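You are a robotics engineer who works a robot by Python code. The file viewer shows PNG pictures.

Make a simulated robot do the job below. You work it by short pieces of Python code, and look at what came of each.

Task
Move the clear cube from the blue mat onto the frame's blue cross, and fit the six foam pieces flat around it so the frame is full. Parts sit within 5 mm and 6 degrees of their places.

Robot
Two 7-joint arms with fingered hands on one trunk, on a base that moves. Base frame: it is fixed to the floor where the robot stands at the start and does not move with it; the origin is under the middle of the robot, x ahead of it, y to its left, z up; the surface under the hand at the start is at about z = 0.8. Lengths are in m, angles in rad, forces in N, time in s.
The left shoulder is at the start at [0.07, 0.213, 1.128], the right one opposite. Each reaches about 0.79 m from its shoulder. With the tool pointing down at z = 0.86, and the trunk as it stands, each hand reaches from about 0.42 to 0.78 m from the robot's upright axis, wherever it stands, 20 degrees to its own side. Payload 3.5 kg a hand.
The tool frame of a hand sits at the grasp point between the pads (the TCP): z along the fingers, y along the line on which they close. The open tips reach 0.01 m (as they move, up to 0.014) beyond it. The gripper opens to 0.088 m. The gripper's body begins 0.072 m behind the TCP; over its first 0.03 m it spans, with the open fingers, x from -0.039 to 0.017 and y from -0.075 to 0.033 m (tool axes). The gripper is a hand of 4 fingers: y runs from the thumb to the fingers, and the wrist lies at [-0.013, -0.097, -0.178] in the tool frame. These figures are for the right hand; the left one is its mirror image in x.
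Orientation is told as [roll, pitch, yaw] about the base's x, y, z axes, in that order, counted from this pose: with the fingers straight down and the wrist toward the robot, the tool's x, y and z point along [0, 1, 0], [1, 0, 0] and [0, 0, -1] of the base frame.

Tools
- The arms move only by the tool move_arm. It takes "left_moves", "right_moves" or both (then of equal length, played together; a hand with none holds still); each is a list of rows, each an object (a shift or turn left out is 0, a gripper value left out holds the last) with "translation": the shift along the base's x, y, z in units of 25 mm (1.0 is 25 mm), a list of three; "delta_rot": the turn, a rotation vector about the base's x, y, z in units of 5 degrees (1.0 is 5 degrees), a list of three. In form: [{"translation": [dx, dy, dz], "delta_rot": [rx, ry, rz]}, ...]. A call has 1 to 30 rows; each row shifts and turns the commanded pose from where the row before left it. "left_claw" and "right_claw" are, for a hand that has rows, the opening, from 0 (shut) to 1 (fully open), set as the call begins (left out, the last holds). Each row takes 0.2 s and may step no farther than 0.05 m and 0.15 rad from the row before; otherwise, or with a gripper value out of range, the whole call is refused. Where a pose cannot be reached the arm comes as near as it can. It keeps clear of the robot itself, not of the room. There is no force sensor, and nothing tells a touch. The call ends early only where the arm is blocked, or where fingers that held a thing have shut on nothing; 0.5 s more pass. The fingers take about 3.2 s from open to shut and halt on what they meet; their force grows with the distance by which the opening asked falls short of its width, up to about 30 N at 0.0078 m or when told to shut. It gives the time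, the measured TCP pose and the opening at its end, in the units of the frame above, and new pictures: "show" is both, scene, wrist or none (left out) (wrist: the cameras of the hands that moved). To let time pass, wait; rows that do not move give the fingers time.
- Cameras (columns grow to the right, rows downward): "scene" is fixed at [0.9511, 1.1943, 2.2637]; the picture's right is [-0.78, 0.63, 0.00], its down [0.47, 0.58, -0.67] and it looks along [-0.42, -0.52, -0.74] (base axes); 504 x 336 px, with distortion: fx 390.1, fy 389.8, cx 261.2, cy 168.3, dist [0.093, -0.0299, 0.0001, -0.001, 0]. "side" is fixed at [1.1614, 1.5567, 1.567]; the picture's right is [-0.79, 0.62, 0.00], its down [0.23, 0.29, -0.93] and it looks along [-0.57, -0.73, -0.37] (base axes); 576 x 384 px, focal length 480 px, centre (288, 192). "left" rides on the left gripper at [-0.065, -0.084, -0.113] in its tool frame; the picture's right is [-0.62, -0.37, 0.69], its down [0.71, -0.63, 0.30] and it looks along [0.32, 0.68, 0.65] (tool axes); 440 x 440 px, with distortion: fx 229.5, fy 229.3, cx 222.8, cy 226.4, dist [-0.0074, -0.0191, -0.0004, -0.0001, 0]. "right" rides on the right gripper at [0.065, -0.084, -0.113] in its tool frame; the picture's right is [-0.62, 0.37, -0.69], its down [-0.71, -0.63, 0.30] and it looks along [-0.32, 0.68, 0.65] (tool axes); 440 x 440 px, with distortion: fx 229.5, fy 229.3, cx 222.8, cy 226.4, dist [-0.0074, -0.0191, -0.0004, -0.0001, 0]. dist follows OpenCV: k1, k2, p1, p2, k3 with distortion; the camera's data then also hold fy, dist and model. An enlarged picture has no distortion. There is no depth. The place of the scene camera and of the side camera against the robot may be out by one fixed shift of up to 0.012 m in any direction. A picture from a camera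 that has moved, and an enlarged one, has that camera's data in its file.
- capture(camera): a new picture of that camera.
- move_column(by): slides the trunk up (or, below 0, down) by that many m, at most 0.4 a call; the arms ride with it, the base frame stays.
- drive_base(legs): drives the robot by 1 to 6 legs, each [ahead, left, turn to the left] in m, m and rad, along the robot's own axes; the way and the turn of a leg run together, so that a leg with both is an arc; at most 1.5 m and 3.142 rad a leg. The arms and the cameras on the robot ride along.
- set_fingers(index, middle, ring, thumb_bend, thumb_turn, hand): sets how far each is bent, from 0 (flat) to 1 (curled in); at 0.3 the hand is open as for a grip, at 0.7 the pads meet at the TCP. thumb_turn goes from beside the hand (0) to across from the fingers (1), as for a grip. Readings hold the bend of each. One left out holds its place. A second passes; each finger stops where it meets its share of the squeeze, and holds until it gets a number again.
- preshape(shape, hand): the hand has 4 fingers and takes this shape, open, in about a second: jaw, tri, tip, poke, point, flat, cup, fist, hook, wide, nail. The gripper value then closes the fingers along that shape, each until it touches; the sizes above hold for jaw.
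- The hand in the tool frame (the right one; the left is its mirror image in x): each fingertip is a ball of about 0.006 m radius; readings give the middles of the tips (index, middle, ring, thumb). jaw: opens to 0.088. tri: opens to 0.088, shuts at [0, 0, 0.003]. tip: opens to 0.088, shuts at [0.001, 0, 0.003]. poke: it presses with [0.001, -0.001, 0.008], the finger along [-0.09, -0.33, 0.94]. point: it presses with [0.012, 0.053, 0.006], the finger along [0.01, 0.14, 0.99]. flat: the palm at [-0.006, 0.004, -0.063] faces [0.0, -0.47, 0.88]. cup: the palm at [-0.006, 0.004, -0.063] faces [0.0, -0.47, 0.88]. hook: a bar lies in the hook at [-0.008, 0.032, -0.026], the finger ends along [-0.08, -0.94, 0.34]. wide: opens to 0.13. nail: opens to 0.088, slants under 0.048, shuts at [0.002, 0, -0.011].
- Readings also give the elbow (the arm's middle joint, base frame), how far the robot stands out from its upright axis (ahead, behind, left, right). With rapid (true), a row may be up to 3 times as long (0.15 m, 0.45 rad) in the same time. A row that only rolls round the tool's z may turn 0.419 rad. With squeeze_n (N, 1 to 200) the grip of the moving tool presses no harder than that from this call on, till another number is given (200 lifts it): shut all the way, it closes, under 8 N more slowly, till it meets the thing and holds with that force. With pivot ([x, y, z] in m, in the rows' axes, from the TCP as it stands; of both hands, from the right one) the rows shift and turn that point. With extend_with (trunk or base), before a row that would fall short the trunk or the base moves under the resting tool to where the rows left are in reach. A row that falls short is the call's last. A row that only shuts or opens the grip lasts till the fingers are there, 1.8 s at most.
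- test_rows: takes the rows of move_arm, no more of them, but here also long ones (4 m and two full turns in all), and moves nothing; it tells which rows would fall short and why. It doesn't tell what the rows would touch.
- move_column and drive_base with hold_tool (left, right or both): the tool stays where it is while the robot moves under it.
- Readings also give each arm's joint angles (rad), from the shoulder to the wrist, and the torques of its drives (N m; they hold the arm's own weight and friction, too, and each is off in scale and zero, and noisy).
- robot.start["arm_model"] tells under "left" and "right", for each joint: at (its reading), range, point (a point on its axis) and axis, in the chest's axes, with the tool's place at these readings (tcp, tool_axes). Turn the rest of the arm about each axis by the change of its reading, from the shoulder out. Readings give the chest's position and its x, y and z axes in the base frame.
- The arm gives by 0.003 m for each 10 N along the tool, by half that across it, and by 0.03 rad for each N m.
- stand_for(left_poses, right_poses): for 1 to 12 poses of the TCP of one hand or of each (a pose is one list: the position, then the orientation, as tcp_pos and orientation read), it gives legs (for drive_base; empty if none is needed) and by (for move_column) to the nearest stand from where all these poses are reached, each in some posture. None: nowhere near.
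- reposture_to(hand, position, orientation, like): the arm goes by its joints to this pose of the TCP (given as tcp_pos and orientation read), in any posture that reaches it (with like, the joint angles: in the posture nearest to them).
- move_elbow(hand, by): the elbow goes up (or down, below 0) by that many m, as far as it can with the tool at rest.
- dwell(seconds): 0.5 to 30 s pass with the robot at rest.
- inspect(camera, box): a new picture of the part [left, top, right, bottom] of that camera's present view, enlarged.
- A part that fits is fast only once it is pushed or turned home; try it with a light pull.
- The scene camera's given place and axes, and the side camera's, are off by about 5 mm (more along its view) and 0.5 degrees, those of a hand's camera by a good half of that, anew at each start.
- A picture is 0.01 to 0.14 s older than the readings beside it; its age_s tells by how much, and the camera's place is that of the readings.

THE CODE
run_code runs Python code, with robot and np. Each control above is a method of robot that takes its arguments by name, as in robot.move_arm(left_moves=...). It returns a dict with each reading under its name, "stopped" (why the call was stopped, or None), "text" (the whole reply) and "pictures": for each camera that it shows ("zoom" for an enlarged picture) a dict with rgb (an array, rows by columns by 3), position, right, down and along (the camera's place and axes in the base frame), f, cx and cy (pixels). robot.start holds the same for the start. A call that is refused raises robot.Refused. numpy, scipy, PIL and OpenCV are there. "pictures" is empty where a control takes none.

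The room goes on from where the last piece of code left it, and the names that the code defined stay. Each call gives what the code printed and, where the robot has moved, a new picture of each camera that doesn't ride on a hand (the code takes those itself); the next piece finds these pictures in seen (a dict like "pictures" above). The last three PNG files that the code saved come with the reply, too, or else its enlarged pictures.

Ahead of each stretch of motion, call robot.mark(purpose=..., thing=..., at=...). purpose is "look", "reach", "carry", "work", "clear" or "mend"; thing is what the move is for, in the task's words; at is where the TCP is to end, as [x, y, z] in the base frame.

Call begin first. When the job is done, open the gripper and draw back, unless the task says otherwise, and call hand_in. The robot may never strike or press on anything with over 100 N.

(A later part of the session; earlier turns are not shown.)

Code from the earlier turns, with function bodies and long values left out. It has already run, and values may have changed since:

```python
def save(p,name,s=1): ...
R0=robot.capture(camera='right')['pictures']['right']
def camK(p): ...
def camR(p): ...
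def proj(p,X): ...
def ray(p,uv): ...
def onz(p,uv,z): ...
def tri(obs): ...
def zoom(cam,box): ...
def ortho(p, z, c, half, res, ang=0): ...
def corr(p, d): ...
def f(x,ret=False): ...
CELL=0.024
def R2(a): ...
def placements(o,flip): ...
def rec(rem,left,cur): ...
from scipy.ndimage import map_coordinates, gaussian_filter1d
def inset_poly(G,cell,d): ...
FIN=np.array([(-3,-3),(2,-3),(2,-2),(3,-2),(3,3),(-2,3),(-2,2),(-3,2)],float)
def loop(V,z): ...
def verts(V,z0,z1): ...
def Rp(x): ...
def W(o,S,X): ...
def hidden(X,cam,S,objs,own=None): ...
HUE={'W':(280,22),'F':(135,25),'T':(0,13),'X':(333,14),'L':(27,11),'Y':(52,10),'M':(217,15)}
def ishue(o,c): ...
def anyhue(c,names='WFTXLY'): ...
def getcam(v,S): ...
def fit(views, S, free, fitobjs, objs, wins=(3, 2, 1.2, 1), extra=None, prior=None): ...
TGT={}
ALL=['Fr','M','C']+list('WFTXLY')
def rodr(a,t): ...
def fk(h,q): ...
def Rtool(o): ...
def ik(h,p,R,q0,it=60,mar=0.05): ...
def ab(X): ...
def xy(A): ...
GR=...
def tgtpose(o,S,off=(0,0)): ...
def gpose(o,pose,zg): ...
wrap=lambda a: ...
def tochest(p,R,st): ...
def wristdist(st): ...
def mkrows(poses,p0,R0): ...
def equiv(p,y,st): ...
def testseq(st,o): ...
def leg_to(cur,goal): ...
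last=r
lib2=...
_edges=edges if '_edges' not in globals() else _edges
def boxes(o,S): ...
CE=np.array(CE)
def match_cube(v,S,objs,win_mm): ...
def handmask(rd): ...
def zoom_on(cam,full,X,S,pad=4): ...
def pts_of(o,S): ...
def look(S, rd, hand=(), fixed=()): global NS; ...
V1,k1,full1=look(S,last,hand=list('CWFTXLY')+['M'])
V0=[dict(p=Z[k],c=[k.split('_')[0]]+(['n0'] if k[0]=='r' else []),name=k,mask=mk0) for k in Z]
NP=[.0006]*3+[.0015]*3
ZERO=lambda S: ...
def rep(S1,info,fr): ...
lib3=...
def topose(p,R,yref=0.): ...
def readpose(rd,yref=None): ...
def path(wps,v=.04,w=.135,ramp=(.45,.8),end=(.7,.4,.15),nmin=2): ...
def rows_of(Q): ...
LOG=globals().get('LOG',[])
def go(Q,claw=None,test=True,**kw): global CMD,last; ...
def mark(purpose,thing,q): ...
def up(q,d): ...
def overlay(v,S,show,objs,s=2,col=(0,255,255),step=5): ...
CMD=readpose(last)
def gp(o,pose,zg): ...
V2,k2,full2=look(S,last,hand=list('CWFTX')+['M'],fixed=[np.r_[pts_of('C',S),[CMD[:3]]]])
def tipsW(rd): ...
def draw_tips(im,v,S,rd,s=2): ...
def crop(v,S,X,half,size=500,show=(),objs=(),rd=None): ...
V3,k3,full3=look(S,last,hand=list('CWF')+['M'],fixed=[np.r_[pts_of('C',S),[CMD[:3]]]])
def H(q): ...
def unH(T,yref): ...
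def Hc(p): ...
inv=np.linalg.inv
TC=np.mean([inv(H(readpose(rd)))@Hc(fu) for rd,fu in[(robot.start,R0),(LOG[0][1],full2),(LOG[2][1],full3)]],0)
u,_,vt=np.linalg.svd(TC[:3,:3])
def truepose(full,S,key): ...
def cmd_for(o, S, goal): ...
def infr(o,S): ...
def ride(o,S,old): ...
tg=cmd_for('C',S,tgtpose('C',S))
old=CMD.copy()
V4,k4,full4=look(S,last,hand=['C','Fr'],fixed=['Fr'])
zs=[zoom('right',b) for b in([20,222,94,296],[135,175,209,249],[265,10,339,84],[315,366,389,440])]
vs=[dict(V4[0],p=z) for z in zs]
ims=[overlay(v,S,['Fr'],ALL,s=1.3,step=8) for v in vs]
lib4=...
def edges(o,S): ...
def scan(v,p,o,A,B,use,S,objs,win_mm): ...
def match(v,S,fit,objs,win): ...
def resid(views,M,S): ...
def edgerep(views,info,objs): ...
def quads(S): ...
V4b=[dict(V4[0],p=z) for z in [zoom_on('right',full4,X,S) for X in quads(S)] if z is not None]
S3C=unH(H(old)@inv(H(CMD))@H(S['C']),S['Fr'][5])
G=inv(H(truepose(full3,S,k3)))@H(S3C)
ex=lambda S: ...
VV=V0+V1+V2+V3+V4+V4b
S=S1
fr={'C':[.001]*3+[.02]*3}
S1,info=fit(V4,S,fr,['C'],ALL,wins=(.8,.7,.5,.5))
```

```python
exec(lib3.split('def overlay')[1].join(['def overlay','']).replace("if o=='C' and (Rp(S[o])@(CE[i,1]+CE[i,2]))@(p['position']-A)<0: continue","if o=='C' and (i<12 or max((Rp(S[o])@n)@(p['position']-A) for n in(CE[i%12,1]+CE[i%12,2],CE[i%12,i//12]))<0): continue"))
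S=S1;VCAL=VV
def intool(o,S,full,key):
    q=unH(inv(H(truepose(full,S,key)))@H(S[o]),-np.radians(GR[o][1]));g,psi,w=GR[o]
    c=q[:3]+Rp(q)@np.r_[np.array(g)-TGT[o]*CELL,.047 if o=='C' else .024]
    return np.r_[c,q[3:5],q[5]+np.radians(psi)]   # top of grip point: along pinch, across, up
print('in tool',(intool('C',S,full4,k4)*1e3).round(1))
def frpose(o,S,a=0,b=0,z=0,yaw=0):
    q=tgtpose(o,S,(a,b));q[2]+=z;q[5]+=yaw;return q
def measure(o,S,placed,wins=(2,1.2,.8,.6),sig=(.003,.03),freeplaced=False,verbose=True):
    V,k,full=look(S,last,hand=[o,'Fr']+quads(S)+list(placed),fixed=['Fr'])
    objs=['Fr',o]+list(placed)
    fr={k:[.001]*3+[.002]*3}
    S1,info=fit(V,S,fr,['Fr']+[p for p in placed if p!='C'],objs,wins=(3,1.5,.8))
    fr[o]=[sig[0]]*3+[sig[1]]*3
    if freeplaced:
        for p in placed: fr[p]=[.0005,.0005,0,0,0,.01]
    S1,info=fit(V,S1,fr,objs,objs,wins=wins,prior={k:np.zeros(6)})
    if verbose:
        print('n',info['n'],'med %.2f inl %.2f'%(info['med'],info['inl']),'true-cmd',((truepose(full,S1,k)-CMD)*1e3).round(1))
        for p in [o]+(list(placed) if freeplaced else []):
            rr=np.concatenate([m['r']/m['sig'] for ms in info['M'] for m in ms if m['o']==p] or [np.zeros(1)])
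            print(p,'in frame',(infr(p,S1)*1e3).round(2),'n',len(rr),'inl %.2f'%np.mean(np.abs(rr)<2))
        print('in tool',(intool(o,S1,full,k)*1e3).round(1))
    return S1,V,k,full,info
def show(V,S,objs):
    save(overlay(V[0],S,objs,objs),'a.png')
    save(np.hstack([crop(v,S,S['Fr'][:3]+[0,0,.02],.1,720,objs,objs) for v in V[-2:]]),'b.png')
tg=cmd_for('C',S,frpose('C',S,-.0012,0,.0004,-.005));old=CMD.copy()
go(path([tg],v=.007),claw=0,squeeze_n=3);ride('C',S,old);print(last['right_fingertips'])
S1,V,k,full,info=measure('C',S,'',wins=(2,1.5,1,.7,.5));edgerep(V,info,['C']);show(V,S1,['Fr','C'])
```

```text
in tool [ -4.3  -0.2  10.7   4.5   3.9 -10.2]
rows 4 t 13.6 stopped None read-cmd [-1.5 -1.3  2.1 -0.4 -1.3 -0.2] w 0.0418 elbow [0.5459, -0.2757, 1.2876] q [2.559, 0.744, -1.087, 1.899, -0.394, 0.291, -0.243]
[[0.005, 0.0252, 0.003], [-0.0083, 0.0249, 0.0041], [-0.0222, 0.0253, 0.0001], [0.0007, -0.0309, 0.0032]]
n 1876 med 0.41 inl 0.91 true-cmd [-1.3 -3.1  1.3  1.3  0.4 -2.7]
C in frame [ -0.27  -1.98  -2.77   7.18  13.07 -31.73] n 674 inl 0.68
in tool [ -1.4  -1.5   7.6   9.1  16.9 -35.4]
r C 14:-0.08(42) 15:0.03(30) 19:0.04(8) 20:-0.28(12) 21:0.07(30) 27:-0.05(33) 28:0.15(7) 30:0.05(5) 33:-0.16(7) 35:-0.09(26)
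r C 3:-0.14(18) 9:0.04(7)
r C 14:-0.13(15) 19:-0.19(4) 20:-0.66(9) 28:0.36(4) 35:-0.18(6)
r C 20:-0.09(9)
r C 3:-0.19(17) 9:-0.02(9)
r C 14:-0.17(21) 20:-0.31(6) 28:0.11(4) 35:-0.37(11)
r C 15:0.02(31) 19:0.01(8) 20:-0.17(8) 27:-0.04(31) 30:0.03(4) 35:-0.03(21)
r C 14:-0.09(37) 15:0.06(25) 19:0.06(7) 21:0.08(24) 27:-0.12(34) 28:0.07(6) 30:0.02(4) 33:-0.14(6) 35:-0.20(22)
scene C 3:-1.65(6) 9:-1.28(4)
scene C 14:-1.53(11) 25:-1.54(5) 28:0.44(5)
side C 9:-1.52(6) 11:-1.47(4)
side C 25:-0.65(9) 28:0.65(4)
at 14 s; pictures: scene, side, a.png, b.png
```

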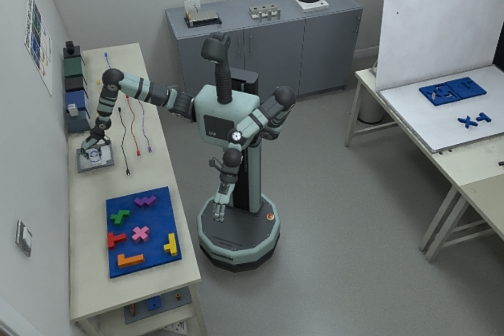

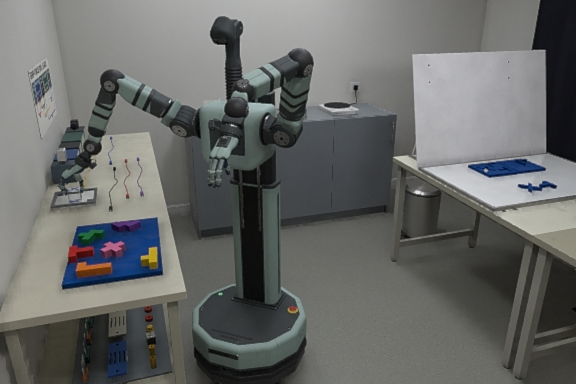

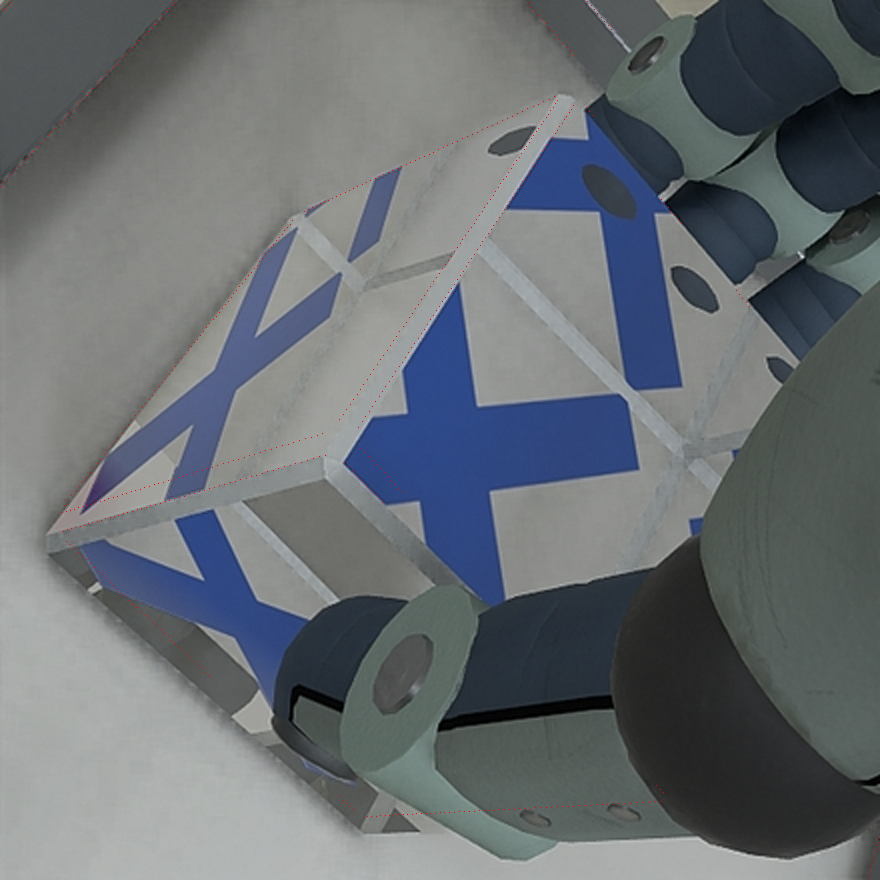

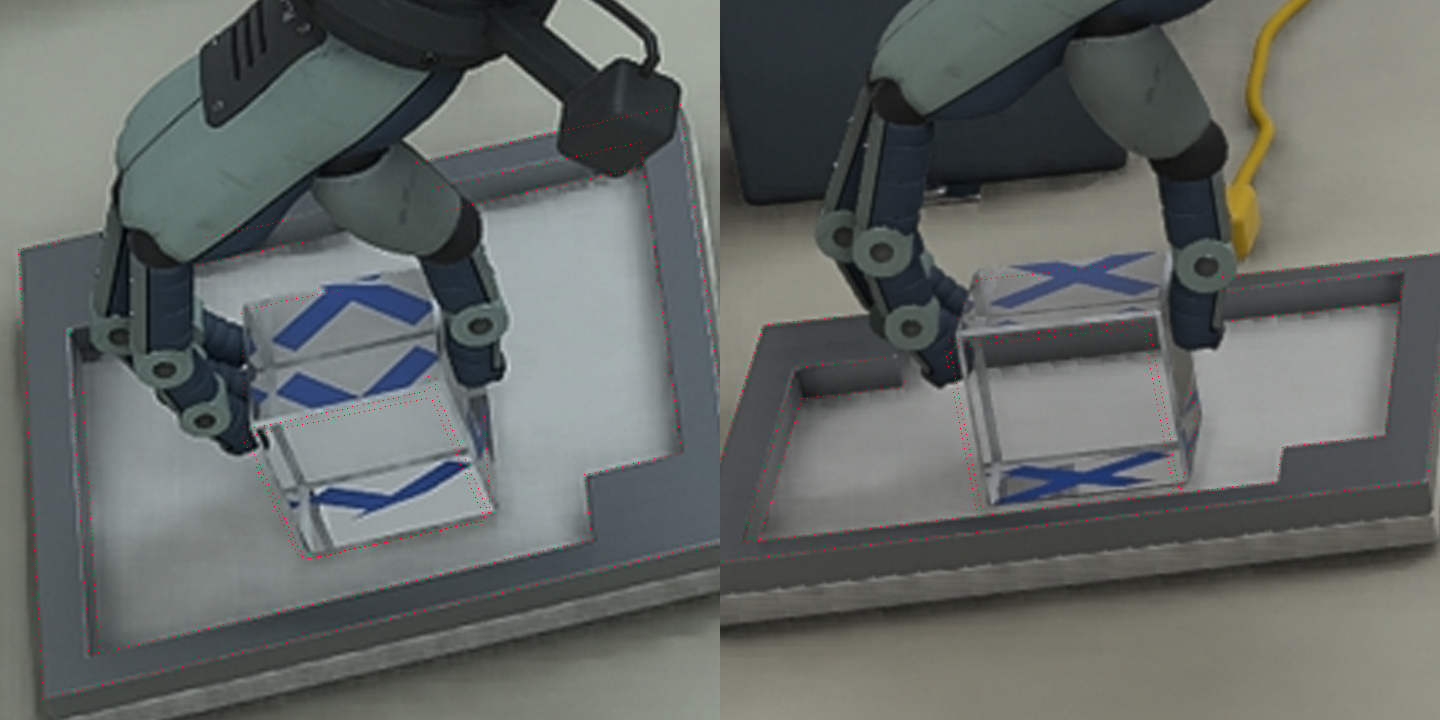

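```python
def cubefit(V,S,objs,flat=False,rng=.001,n=14):
    best=None;rs=np.random.RandomState(0);fr={'C':[.001,.001,0,0,0,.02] if flat else [.001]*3+[.02]*3}
    for i in range(n):
        T=dict(S);T['C']=S['C']+(i>0)*np.r_[rs.randn(2)*rng,0,0,0,rs.randn()*rng*10]
        try: T,info=fit(V[:1],T,fr,['C'],objs,wins=(.8,.6,.4))
        except Exception as e: continue
        sc=(np.abs(info['r'])<1).sum()
        if best is None or sc>best[0]: best=(sc,T)
    T,info=fit(V,best[1],fr,['C'],objs,wins=(.5,.4));print('cube',best[0],(infr('C',T)*1e3).round(2),(info['sd']['C']*1e3).round(2))
    return T,info
S1['C']=S['C'].copy()
S1,info=cubefit(V,S1,['Fr','C']);edgerep(V,info,['C']);print('in tool',(intool('C',S1,full,k)*1e3).round(1));show(V,S1,['Fr','C'])
```

```text
cube 246 [-2.97 -1.1   0.23  1.32  4.22 -9.33] [0.03 0.03 0.05 0.56 0.65 0.49]
r C 14:-0.01(42) 15:0.04(27) 18:-0.03(4) 19:0.01(27) 20:0.04(19) 21:-0.02(32) 27:-0.01(40) 28:0.00(26) 30:0.03(8) 33:0.01(29) 35:-0.03(25)
r C 3:-0.05(18) 9:0.42(4)
r C 14:-0.12(16) 19:-0.05(11) 20:-0.02(8) 28:0.00(11) 35:-0.30(8)
r C 6:0.08(4)
r C 20:0.04(16) 28:-0.00(22)
r C 3:-0.02(20) 9:-0.03(16)
r C 14:-0.08(22) 20:-0.04(10) 28:0.03(15) 35:-0.27(10)
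r C 15:0.03(30) 19:0.01(27) 20:0.02(18) 27:-0.02(40) 28:0.02(5) 30:0.03(7) 35:-0.02(19)
r C 14:-0.01(38) 15:0.03(27) 18:-0.04(4) 19:-0.01(24) 21:-0.01(26) 27:-0.01(38) 28:-0.01(10) 30:0.01(4) 33:0.02(25) 35:-0.04(22)
scene C 3:-0.20(6) 7:-1.06(4) 11:-1.91(6)
scene C 14:0.06(11) 25:-0.02(4) 28:-0.41(5)
side C 2:1.44(16) 3:-0.18(17) 11:-1.31(12)
side C 25:0.11(9) 28:-0.54(4)
in tool [ -4.7  -0.3  10.6   3.2   8.  -13. ]
at 14 s; pictures: a.png, b.png
```

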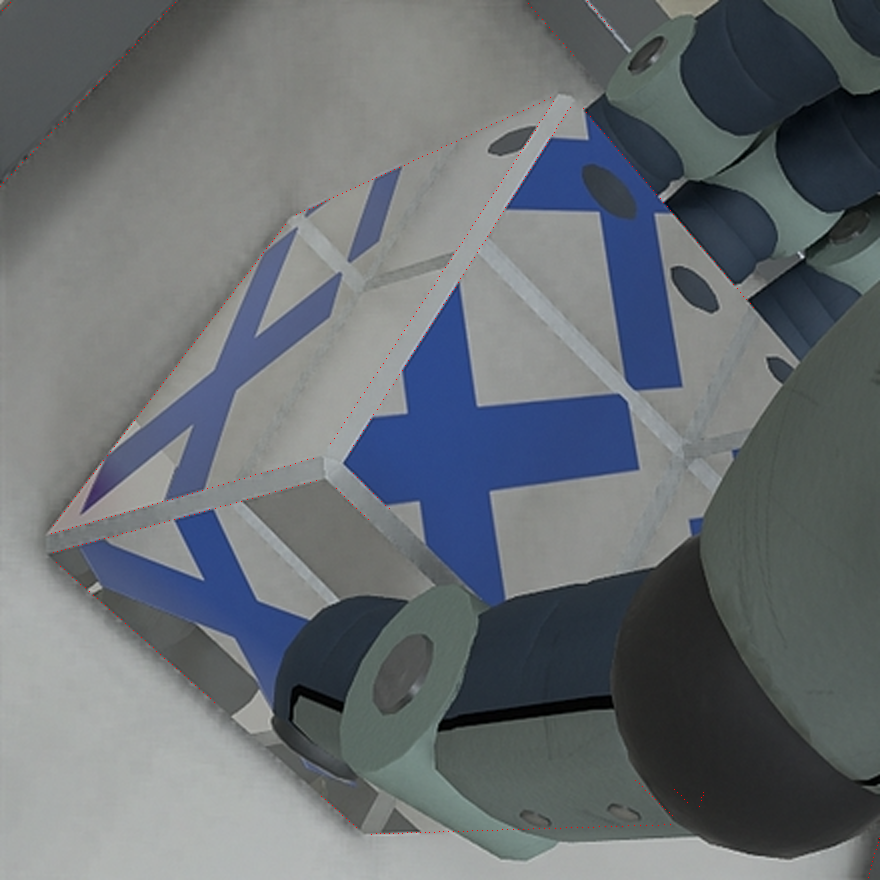

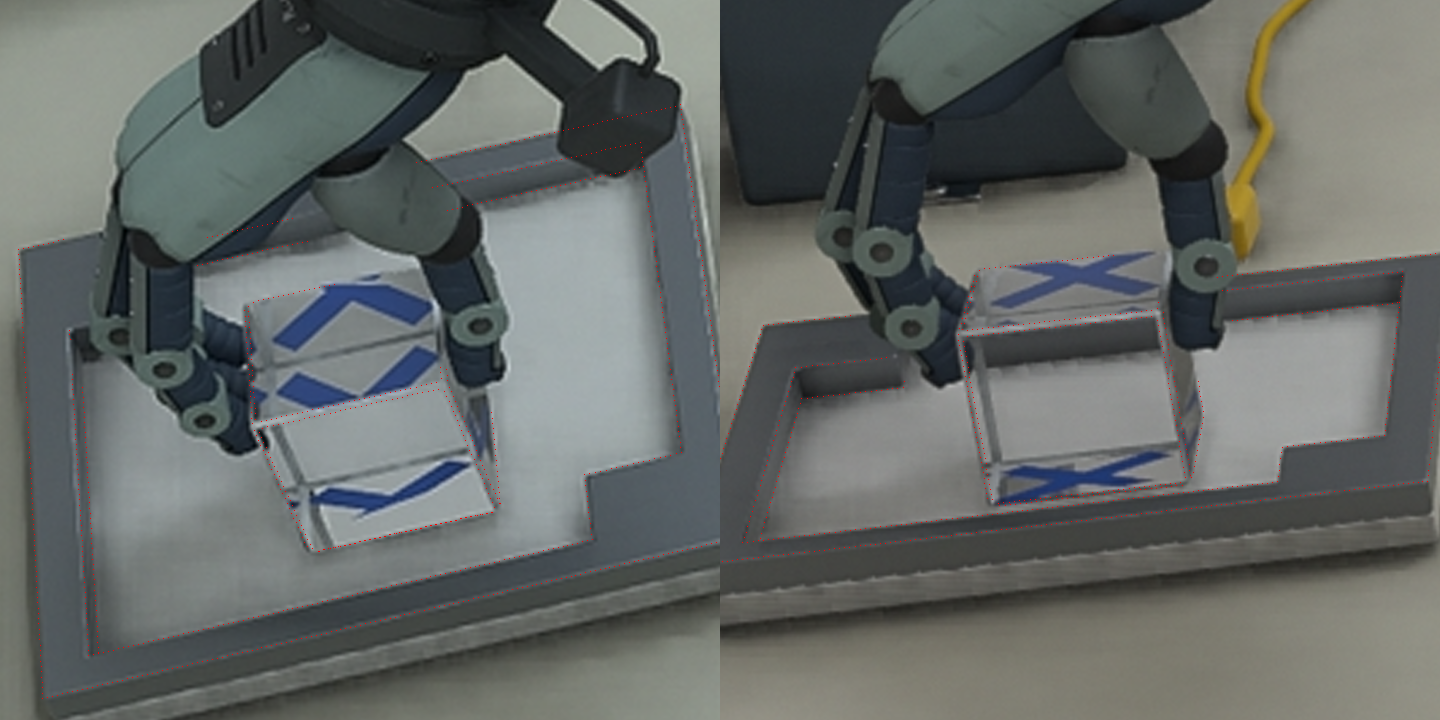

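```python
S=S1
print('prev true-cmd',((truepose(full4,S,k4)-LOG[3][0])*1e3).round(1))
def measure(o,S,placed,wins=(2,1.2,.8,.6),sig=(.003,.03),freeplaced=False,G=None,flat=False):
    V,k,full=look(S,last,hand=[o,'Fr']+quads(S)+list(placed),fixed=['Fr'])
    objs=['Fr',o]+list(placed)
    fr={k:[.001]*3+[.002]*3}
    S1,info=fit(V,S,fr,['Fr']+[p for p in placed if p!='C'],objs,wins=(3,1.5,.8))
    if G is not None: S1[o]=unH(H(truepose(full,S1,k))@G,S['Fr'][5])
    if flat: S1[o][2:5]=S['Fr'][2],0,0
    if o=='C': S1,info=cubefit(V,S1,objs,flat,n=8)
    else:
        fr[o]=[sig[0]]*3+[sig[1]]*3
        S1,info=fit(V,S1,fr,[p for p in objs if p!='C'],objs,wins=wins,prior={k:np.zeros(6)})
        if freeplaced:
            for p in placed: fr[p]=[.0004,.0004,0,0,0,.008]
            S1,info=fit(V,S1,fr,objs,objs,wins=(.7,.5),prior={k:np.zeros(6)})
    print('n',info['n'],'med %.2f inl %.2f'%(info['med'],info['inl']),'true-cmd',((truepose(full,S1,k)-CMD)*1e3).round(1))
    for p in [o]+(list(placed) if freeplaced else []):
        rr=np.concatenate([m['r']/m['sig'] for ms in info['M'] for m in ms if m['o']==p] or [np.zeros(1)])
        print(p,'in frame',(infr(p,S1)*1e3).round(2),'n',len(rr),'inl %.2f'%np.mean(np.abs(rr)<2))
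    print('in tool',(intool(o,S1,full,k)*1e3).round(1))
    return S1,V,k,full,info
def grasp_T(o): return inv(H(truepose(full,S,k)))@H(S[o])
G=grasp_T('C')
tg=cmd_for('C',S,frpose('C',S,0,0,.0002,0));old=CMD.copy()
go(path([tg],v=.007));print(last['right_fingertips'])
S1,V,k,full,info=measure('C',S,'',G=G);save(overlay(V[0],S1,['C'],['C']),'a.png')
```

```text
prev true-cmd [ 0.2 -2.5  1.4 -1.2  1.2 -1.2]
rows 2 t 14.3 stopped None read-cmd [-2.8 -1.1  1.7  1.2  2.6 -4.6] w 0.0415 elbow [0.5445, -0.2773, 1.2874] q [2.555, 0.744, -1.082, 1.89, -0.394, 0.284, -0.244]
[[0.0055, 0.0257, 0.0044], [-0.0083, 0.0249, 0.0041], [-0.0222, 0.0253, 0.0001], [0.0007, -0.0309, 0.0032]]
cube 250 [-1.11  0.66  0.19  0.41  5.16 -2.72] [0.03 0.03 0.05 0.54 0.61 0.49]
n 970 med 0.29 inl 0.93 true-cmd [-1.9 -2.1  1.2  3.7  4.8 -3.4]
C in frame [-1.11  0.66  0.19  0.41  5.16 -2.72] n 970 inl 0.91
in tool [ -4.6  -0.4  10.6   2.9   8.3 -15. ]
at 14 s; pictures: scene, side, a.png
```

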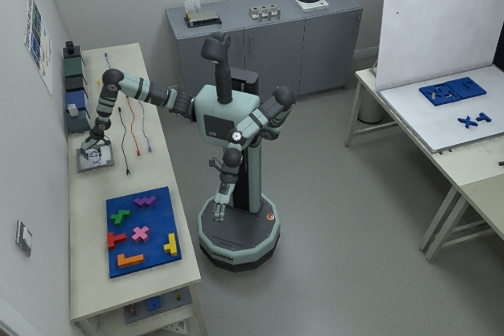

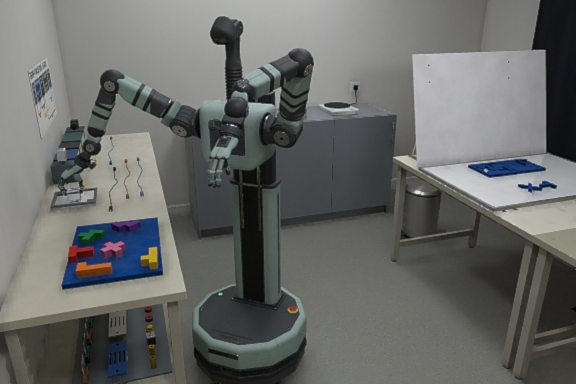

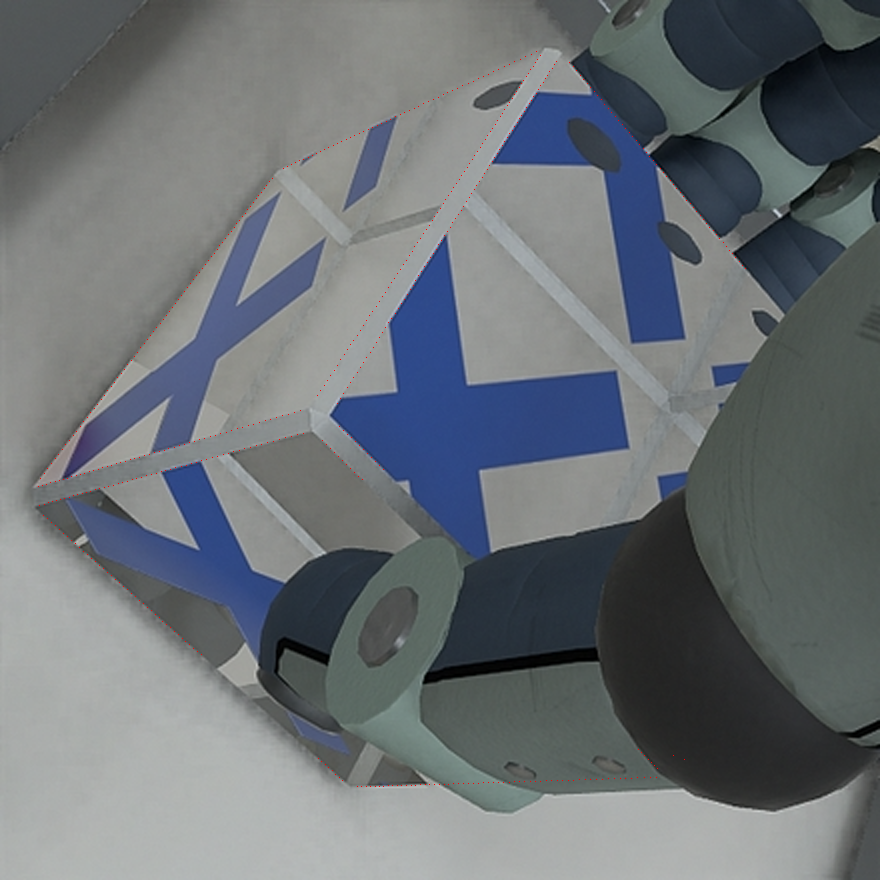

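```python
S=S1;G=grasp_T('C')
def nudge(o,da=0,db=0,dz=0,dyaw=0):
    q=S[o].copy();q[:2]+=R2(S['Fr'][5])@[da,db];q[2]+=dz;q[5]+=dyaw
    return cmd_for(o,S,q)
go(path([nudge('C',.0011,-.0006,-.0001,.002)],v=.007));print(last['right_fingertips'])
S1,V,k,full,info=measure('C',S,'',G=G)
```

```text
rows 2 t 15.1 stopped None read-cmd [-1.3 -0.5  1.9 -1.3  1.3  2.4] w 0.0415 elbow [0.5453, -0.2768, 1.2885] q [2.553, 0.747, -1.082, 1.887, -0.4, 0.288, -0.253]
[[0.0055, 0.0257, 0.0044], [-0.0086, 0.0259, 0.0043], [-0.0222, 0.0253, 0.0001], [0.0007, -0.0309, 0.0032]]
cube 247 [ 0.77  0.78 -0.    1.17  0.74  6.31] [0.03 0.03 0.05 0.57 0.69 0.55]
n 952 med 0.33 inl 0.88 true-cmd [-1.3 -1.7  1.2  0.4  0.8  1.1]
C in frame [ 0.77  0.78 -0.    1.17  0.74  6.31] n 952 inl 0.85
in tool [ -4.5  -0.3  10.6   5.4   8.8 -12.5]
at 15 s; pictures: scene, side, 187_zoom.png, 188_zoom.png, 189_zoom.png
```

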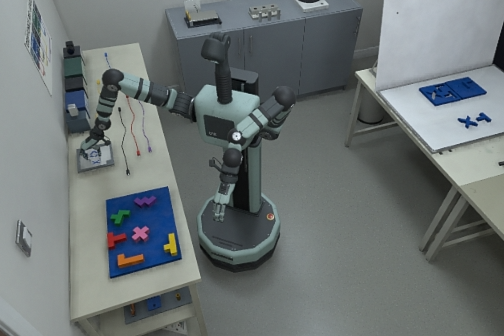

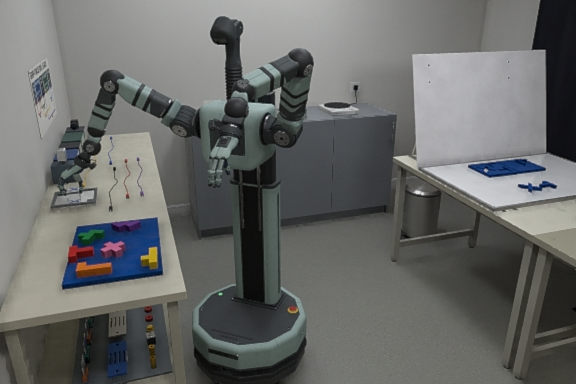

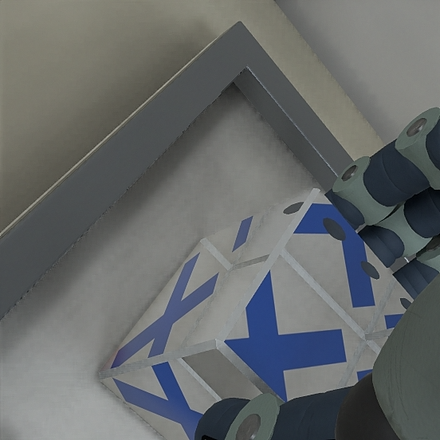

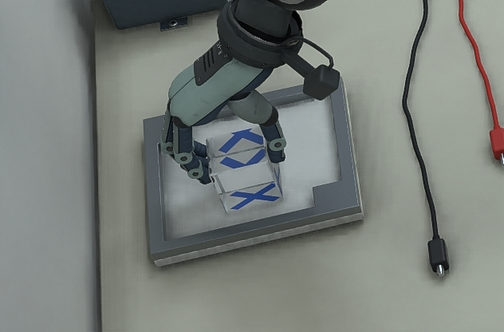

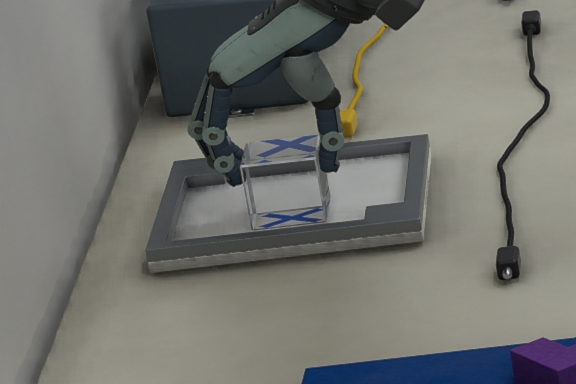

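```python
S=S1;G=grasp_T('C')
def hold(Q,n): return np.r_[Q,np.tile(Q[-1],(n,1))]
go(hold(path([nudge('C',-.0007,-.0006,0,-.003)],v=.007),2));print(last['right_fingertips'])
S1,V,k,full,info=measure('C',S,'',G=G);save(overlay(V[0],S1,['C'],['C'],s=1),'a.png')
```

```text
rows 4 t 16.0 stopped None read-cmd [-0.5 -0.2  2.  -0.3  1.   4.4] w 0.0415 elbow [0.5453, -0.2768, 1.2885] q [2.553, 0.747, -1.08, 1.887, -0.398, 0.286, -0.251]
[[0.0055, 0.0257, 0.0044], [-0.0086, 0.0259, 0.0043], [-0.0222, 0.0253, 0.0001], [0.0007, -0.0309, 0.0032]]
cube 247 [ 0.8   0.69 -0.01  0.55  0.6   6.15] [0.03 0.03 0.05 0.57 0.69 0.55]
n 954 med 0.31 inl 0.88 true-cmd [-0.4 -1.4  1.2  0.5  2.2  3. ]
C in frame [ 0.8   0.69 -0.01  0.55  0.6   6.15] n 954 inl 0.86
in tool [ -4.5  -0.3  10.5   5.1   7.2 -11.6]
at 16 s; pictures: scene, side, a.png
```

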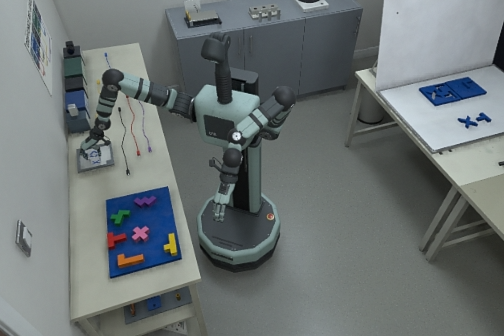

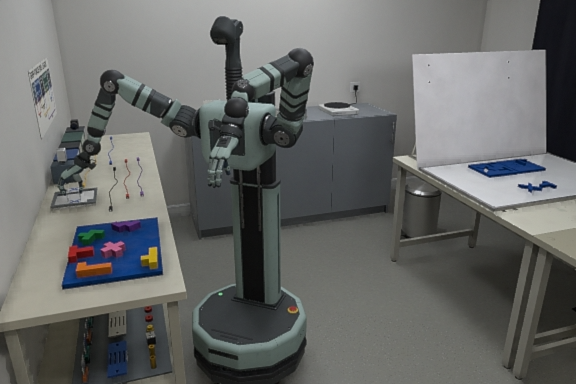

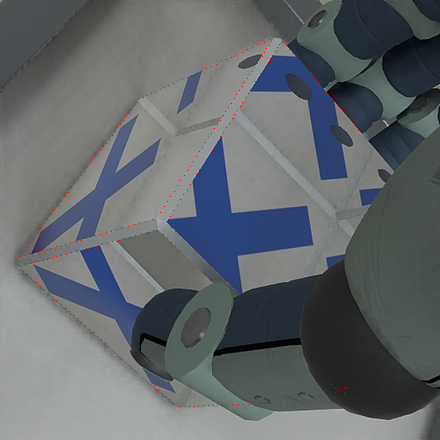

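```python
S=S1
NAME={'T':'red foam piece','W':'purple foam piece','Y':'yellow foam piece','F':'green foam piece','L':'orange foam piece','X':'pink foam piece','C':'clear cube'}
def along(q,d,s=0): q=np.array(q,float);q[:2]+=R2(q[5])@[d,s];return q
OFF=np.array([.001,.002,-.0012,0,-.002,0])
mark('clear','clear cube',up(CMD,.04))
go(np.array([CMD]),claw=.74,test=False);print(last['right_fingertips'])
S1,V,k,full,info=measure('C',S,'',flat=True);S=S1
g=along(gp('T',S['T'],.020),.002)
mark('reach',NAME['T'],g)
go(path([up(CMD,.09),up(g+OFF,.11),up(g+OFF,.025)]),claw=1)
def look_pick(o,S,onmat):
    V,k,full=look(S,last,hand=[o]+[p for p in onmat if p!=o]+['M'],fixed=[np.r_[pts_of(o,S),[CMD[:3]]]])
    objs=['M']+list(onmat)
    S1,info=fit(V,S,{k:[.001]*3+[.002]*3},[p for p in objs if p!=o or len(onmat)<3],objs,wins=(3,1.5))
    S1,info=fit(V,S1,{k:[.001]*3+[.002]*3,o:[.003]*3+[.03]*3},objs,objs,wins=(4,3,2,1.2,.8,.6),prior={k:np.zeros(6)})
    print('n',info['n'],'med %.2f inl %.2f'%(info['med'],info['inl']),'true-cmd',((truepose(full,S1,k)-CMD)*1e3).round(1),'moved',((S1[o]-S[o])*1e3).round(1),'in tool',(intool(o,S1,full,k)*1e3).round(1))
    save(overlay(V[0],S1,[o],objs),'a.png')
    save(np.hstack([crop(v,S1,S1[o][:3]+[0,0,.03],.075,600,[o],objs) for v in V[-2:]]),'b.png')
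    return S1,V,k,full,info
S1,V,k,full,info=look_pick('T',S,'TWYFLX')
```

```text
rows 1 t 17.5 stopped None read-cmd [-0.5 -0.3  1.9  0.   2.   4.4] w 0.0676 elbow [0.5453, -0.2768, 1.2885] q [2.553, 0.747, -1.08, 1.885, -0.398, 0.284, -0.251]
[[0.0051, 0.0376, 0.0041], [-0.0091, 0.0389, 0.0045], [-0.0235, 0.0393, 0.0003], [0.0, -0.04, 0.0035]]
cube 223 [0.52 0.61 0.   0.   0.   4.5 ] [0.02 0.01 0.   0.   0.   0.61]
n 879 med 0.30 inl 0.91 true-cmd [-0.5 -1.5  1.2  0.4  2.7  3.3]
C in frame [0.52 0.61 0.   0.   0.   4.5 ] n 879 inl 0.89
in tool [ -4.8  -0.2  10.6   4.8   6.2 -13.4]
rows 18 t 22.0 stopped None read-cmd [-2.9 -0.9  2.8 -2.2  1.7  0.6] w 0.0822 elbow [0.5305, 0.0454, 1.2256] q [2.007, -0.239, -0.195, 1.262, 0.302, -0.394, 0.895]
n 2490 med 0.63 inl 0.90 true-cmd [-2.6 -1.9  2.3 -1.5  1.7  0.5] moved [ -4.4   0.6   0.2   5.4  -3.1 -22.9] in tool [ -4.8  -0.3 -21.9   7.4  -0.3 -23.5]
at 22 s; pictures: scene, side, a.png, b.png
```

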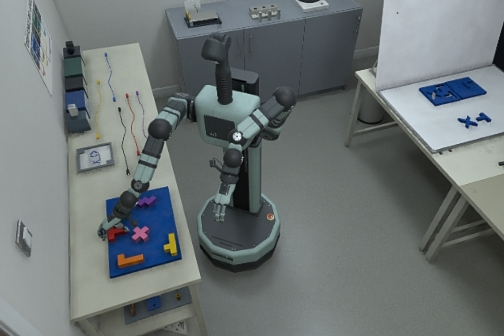

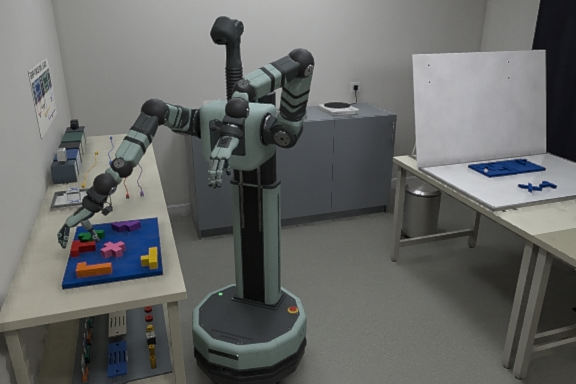

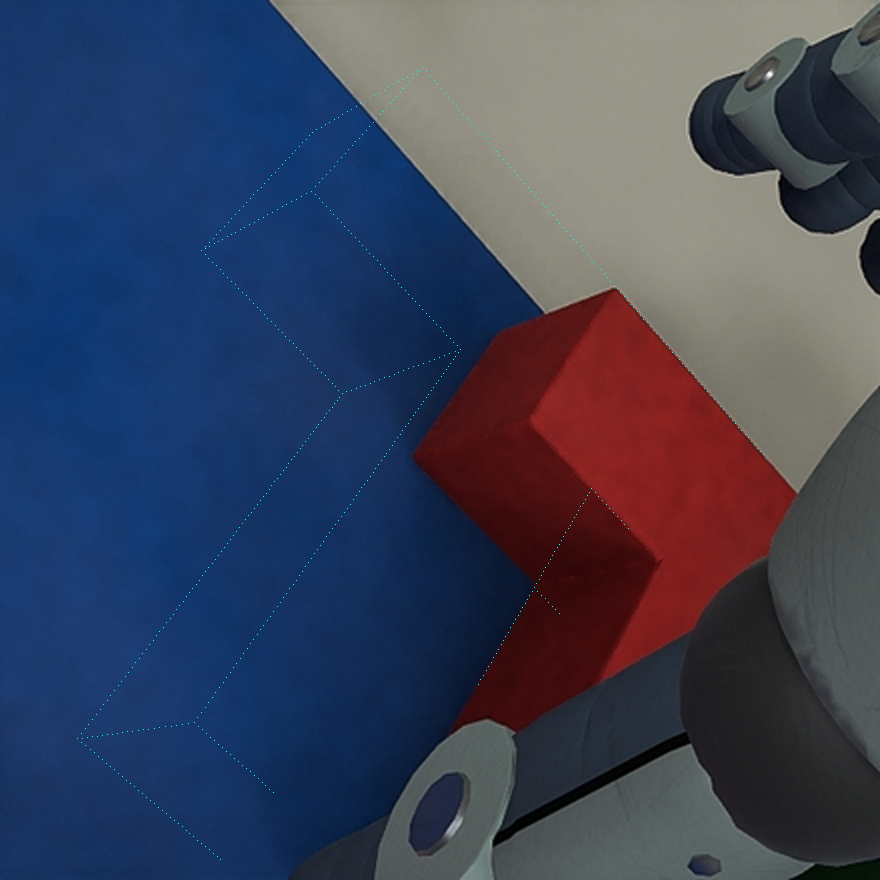

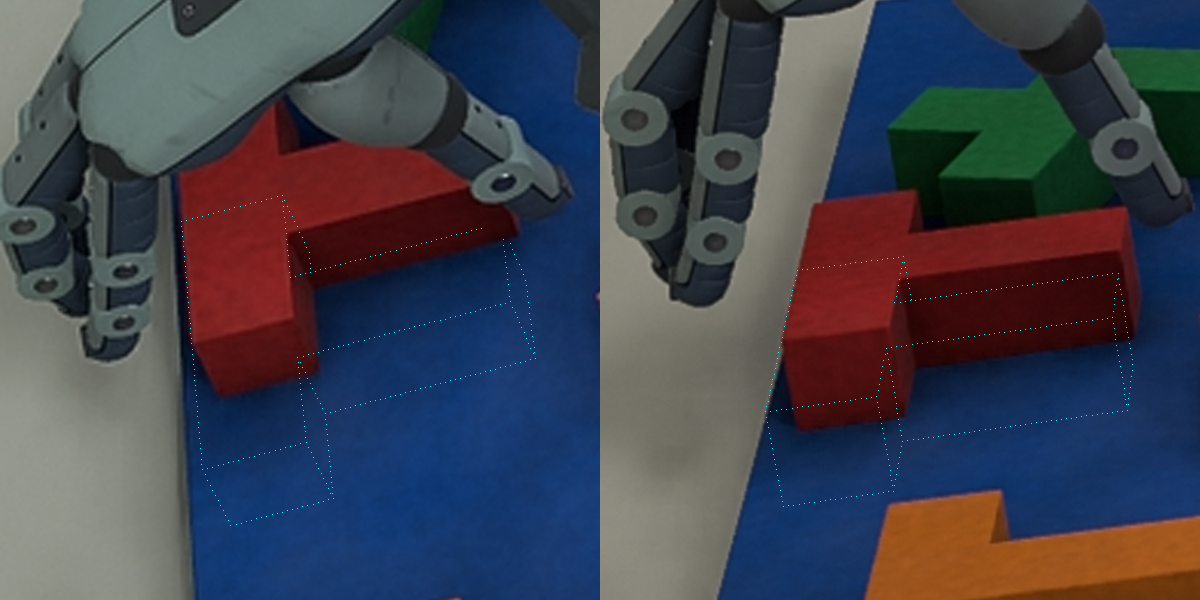

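```python
def search(o,V,S,objs,starts):
    best=None
    for d in starts:
        T=dict(S);T[o]=S[o]+d
        try: T,info=fit(V,T,{o:[.02,.02,0,0,0,.2]},[o],objs,wins=(6,4,2,1))
        except Exception: continue
        sc=(np.abs(info['r'])<1.5).sum()
        if best is None or sc>best[0]: best=(sc,T)
    print(o,'score',best[0]);return best[1]
S1['T']=S['T'].copy()
Vf,kk,_=look(S1,last,fixed=[np.concatenate([pts_of(o,S) for o in 'WFT']),np.concatenate([pts_of(o,S) for o in 'TXLY'])])
objs=['M']+list('TWYFLX')
S1=search('T',Vf,S1,objs,[np.r_[xy([0,b]),0,0,0,0] for b in(-.03,-.035,-.04,-.045)])
fr={o:[.003,.003,0,0,0,.03] for o in objs}
S2,info=fit(Vf,S1,fr,objs,objs,wins=(2,1))
for o in objs: print(o,((S2[o]-S[o])*1e3).round(1))
S1,V,k,full,info=look_pick('T',S1,'TWYFLX')
save(overlay(Vf[1],S1,objs,objs),'c.png')
```

```text
T score 414
M [ 0.3  0.7  0.   0.   0.  -0.1]
T [-17.  -33.2   0.    0.    0.  -28.8]
W [-0.1 -0.3  0.   0.   0.  -4.5]
Y [-0.1 -0.2  0.   0.   0.   0.3]
F [ 0.1 -0.2  0.   0.   0.   5.8]
L [-0.1 -0.   0.   0.   0.   3.7]
X [ 0.  -0.1  0.   0.   0.  -1.3]
n 2938 med 0.62 inl 0.90 true-cmd [-2.6 -1.9  2.3 -1.4  1.8  0.5] moved [ 0.   0.   0.1 -6.8  1.7 -2.6] in tool [ -5.6 -35.9 -22.1  -5.8   0.1 -31.9]
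at 22 s; pictures: a.png, b.png, c.png
```

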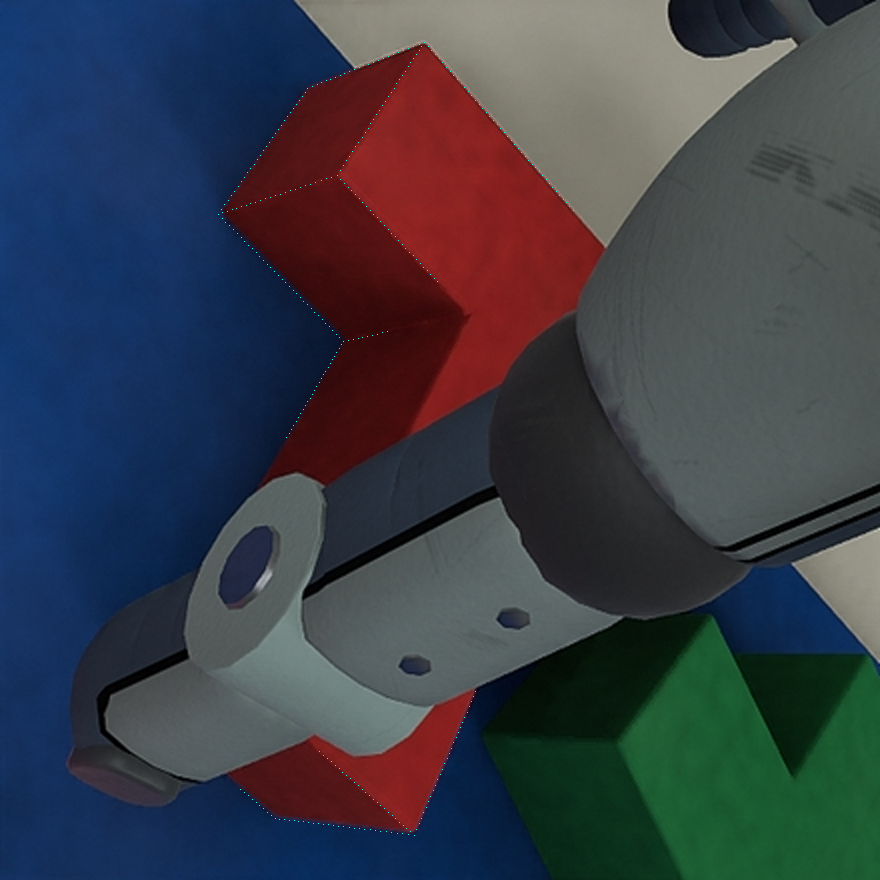

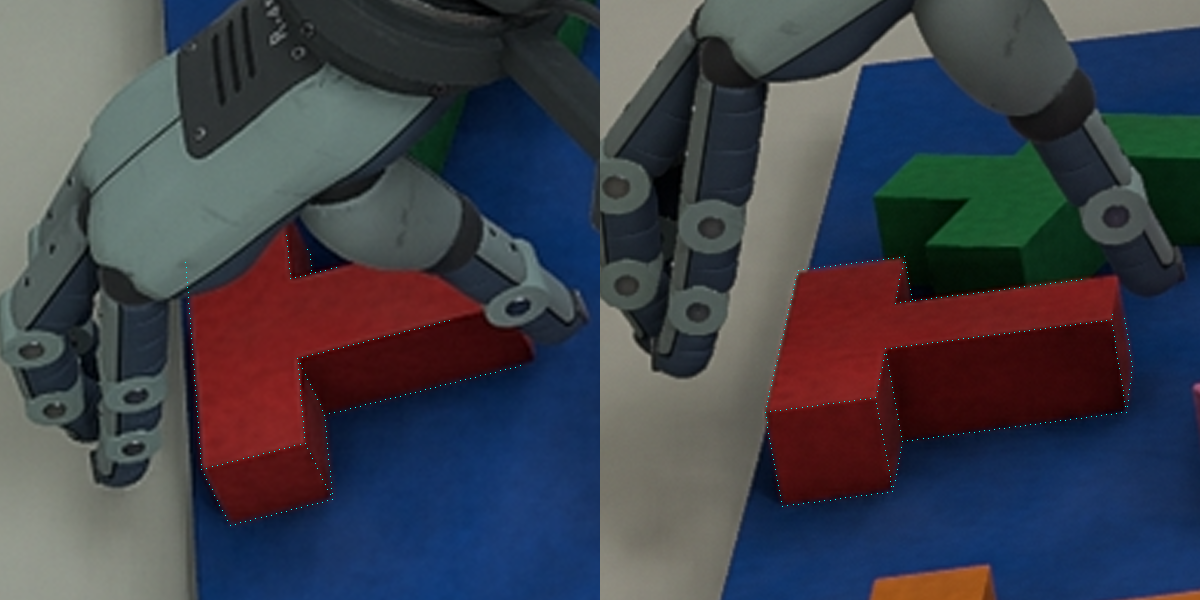

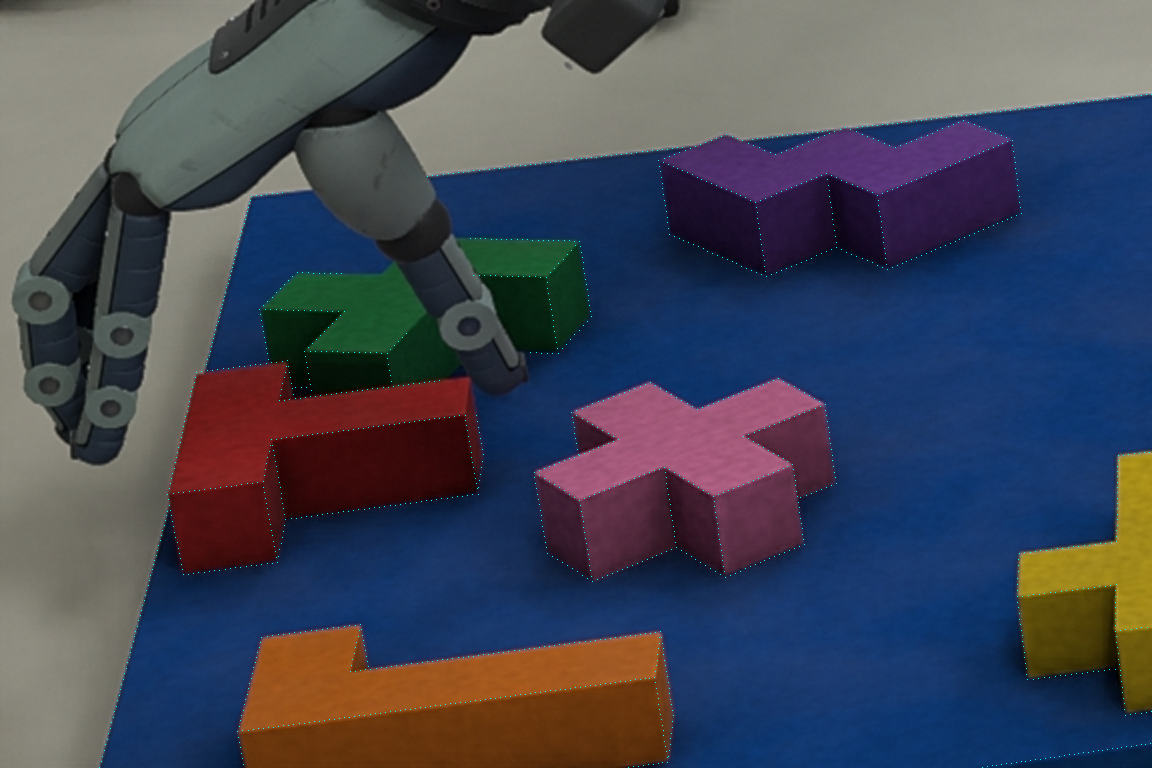

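```python
S=S1
def flat(q): q=np.array(q);q[3:5]=0;return q
def to_true(g): # command that gives true pose g, from the last measured offset
    e=truepose(full,S,k)-CMD;return g-.5*e+.5*OFF
g=along(gp('T',flat(S['T']),.020),.001)
mark('reach',NAME['T'],g);c=to_true(g)
go(path([up(c,.03),up(c,.02),c],v=.016));print(last['right_fingertips'])
S1,V,k,full,info=look_pick('T',S,'TWYFLX')
```

```text
rows 7 t 23.7 stopped None read-cmd [-0.5 -3.1  2.2  0.7 -2.9  9.3] w 0.0822 elbow [0.5341, 0.0388, 1.2271] q [2.014, -0.213, -0.183, 1.408, 0.311, -0.257, 0.934]
[[0.0044, 0.046, 0.0028], [-0.0103, 0.05, 0.0037], [-0.0233, 0.0498, -0.0003], [0.0, -0.0501, 0.0004]]
n 2781 med 0.56 inl 0.91 true-cmd [-0.8 -3.   1.1 -1.  -1.2  5.2] moved [-0.   0.  -0.1  6.3 -0.3  4. ] in tool [-2.3  0.6  4.6 -1.8  4.1 -1. ]
at 24 s; pictures: scene, side, a.png, b.png
```

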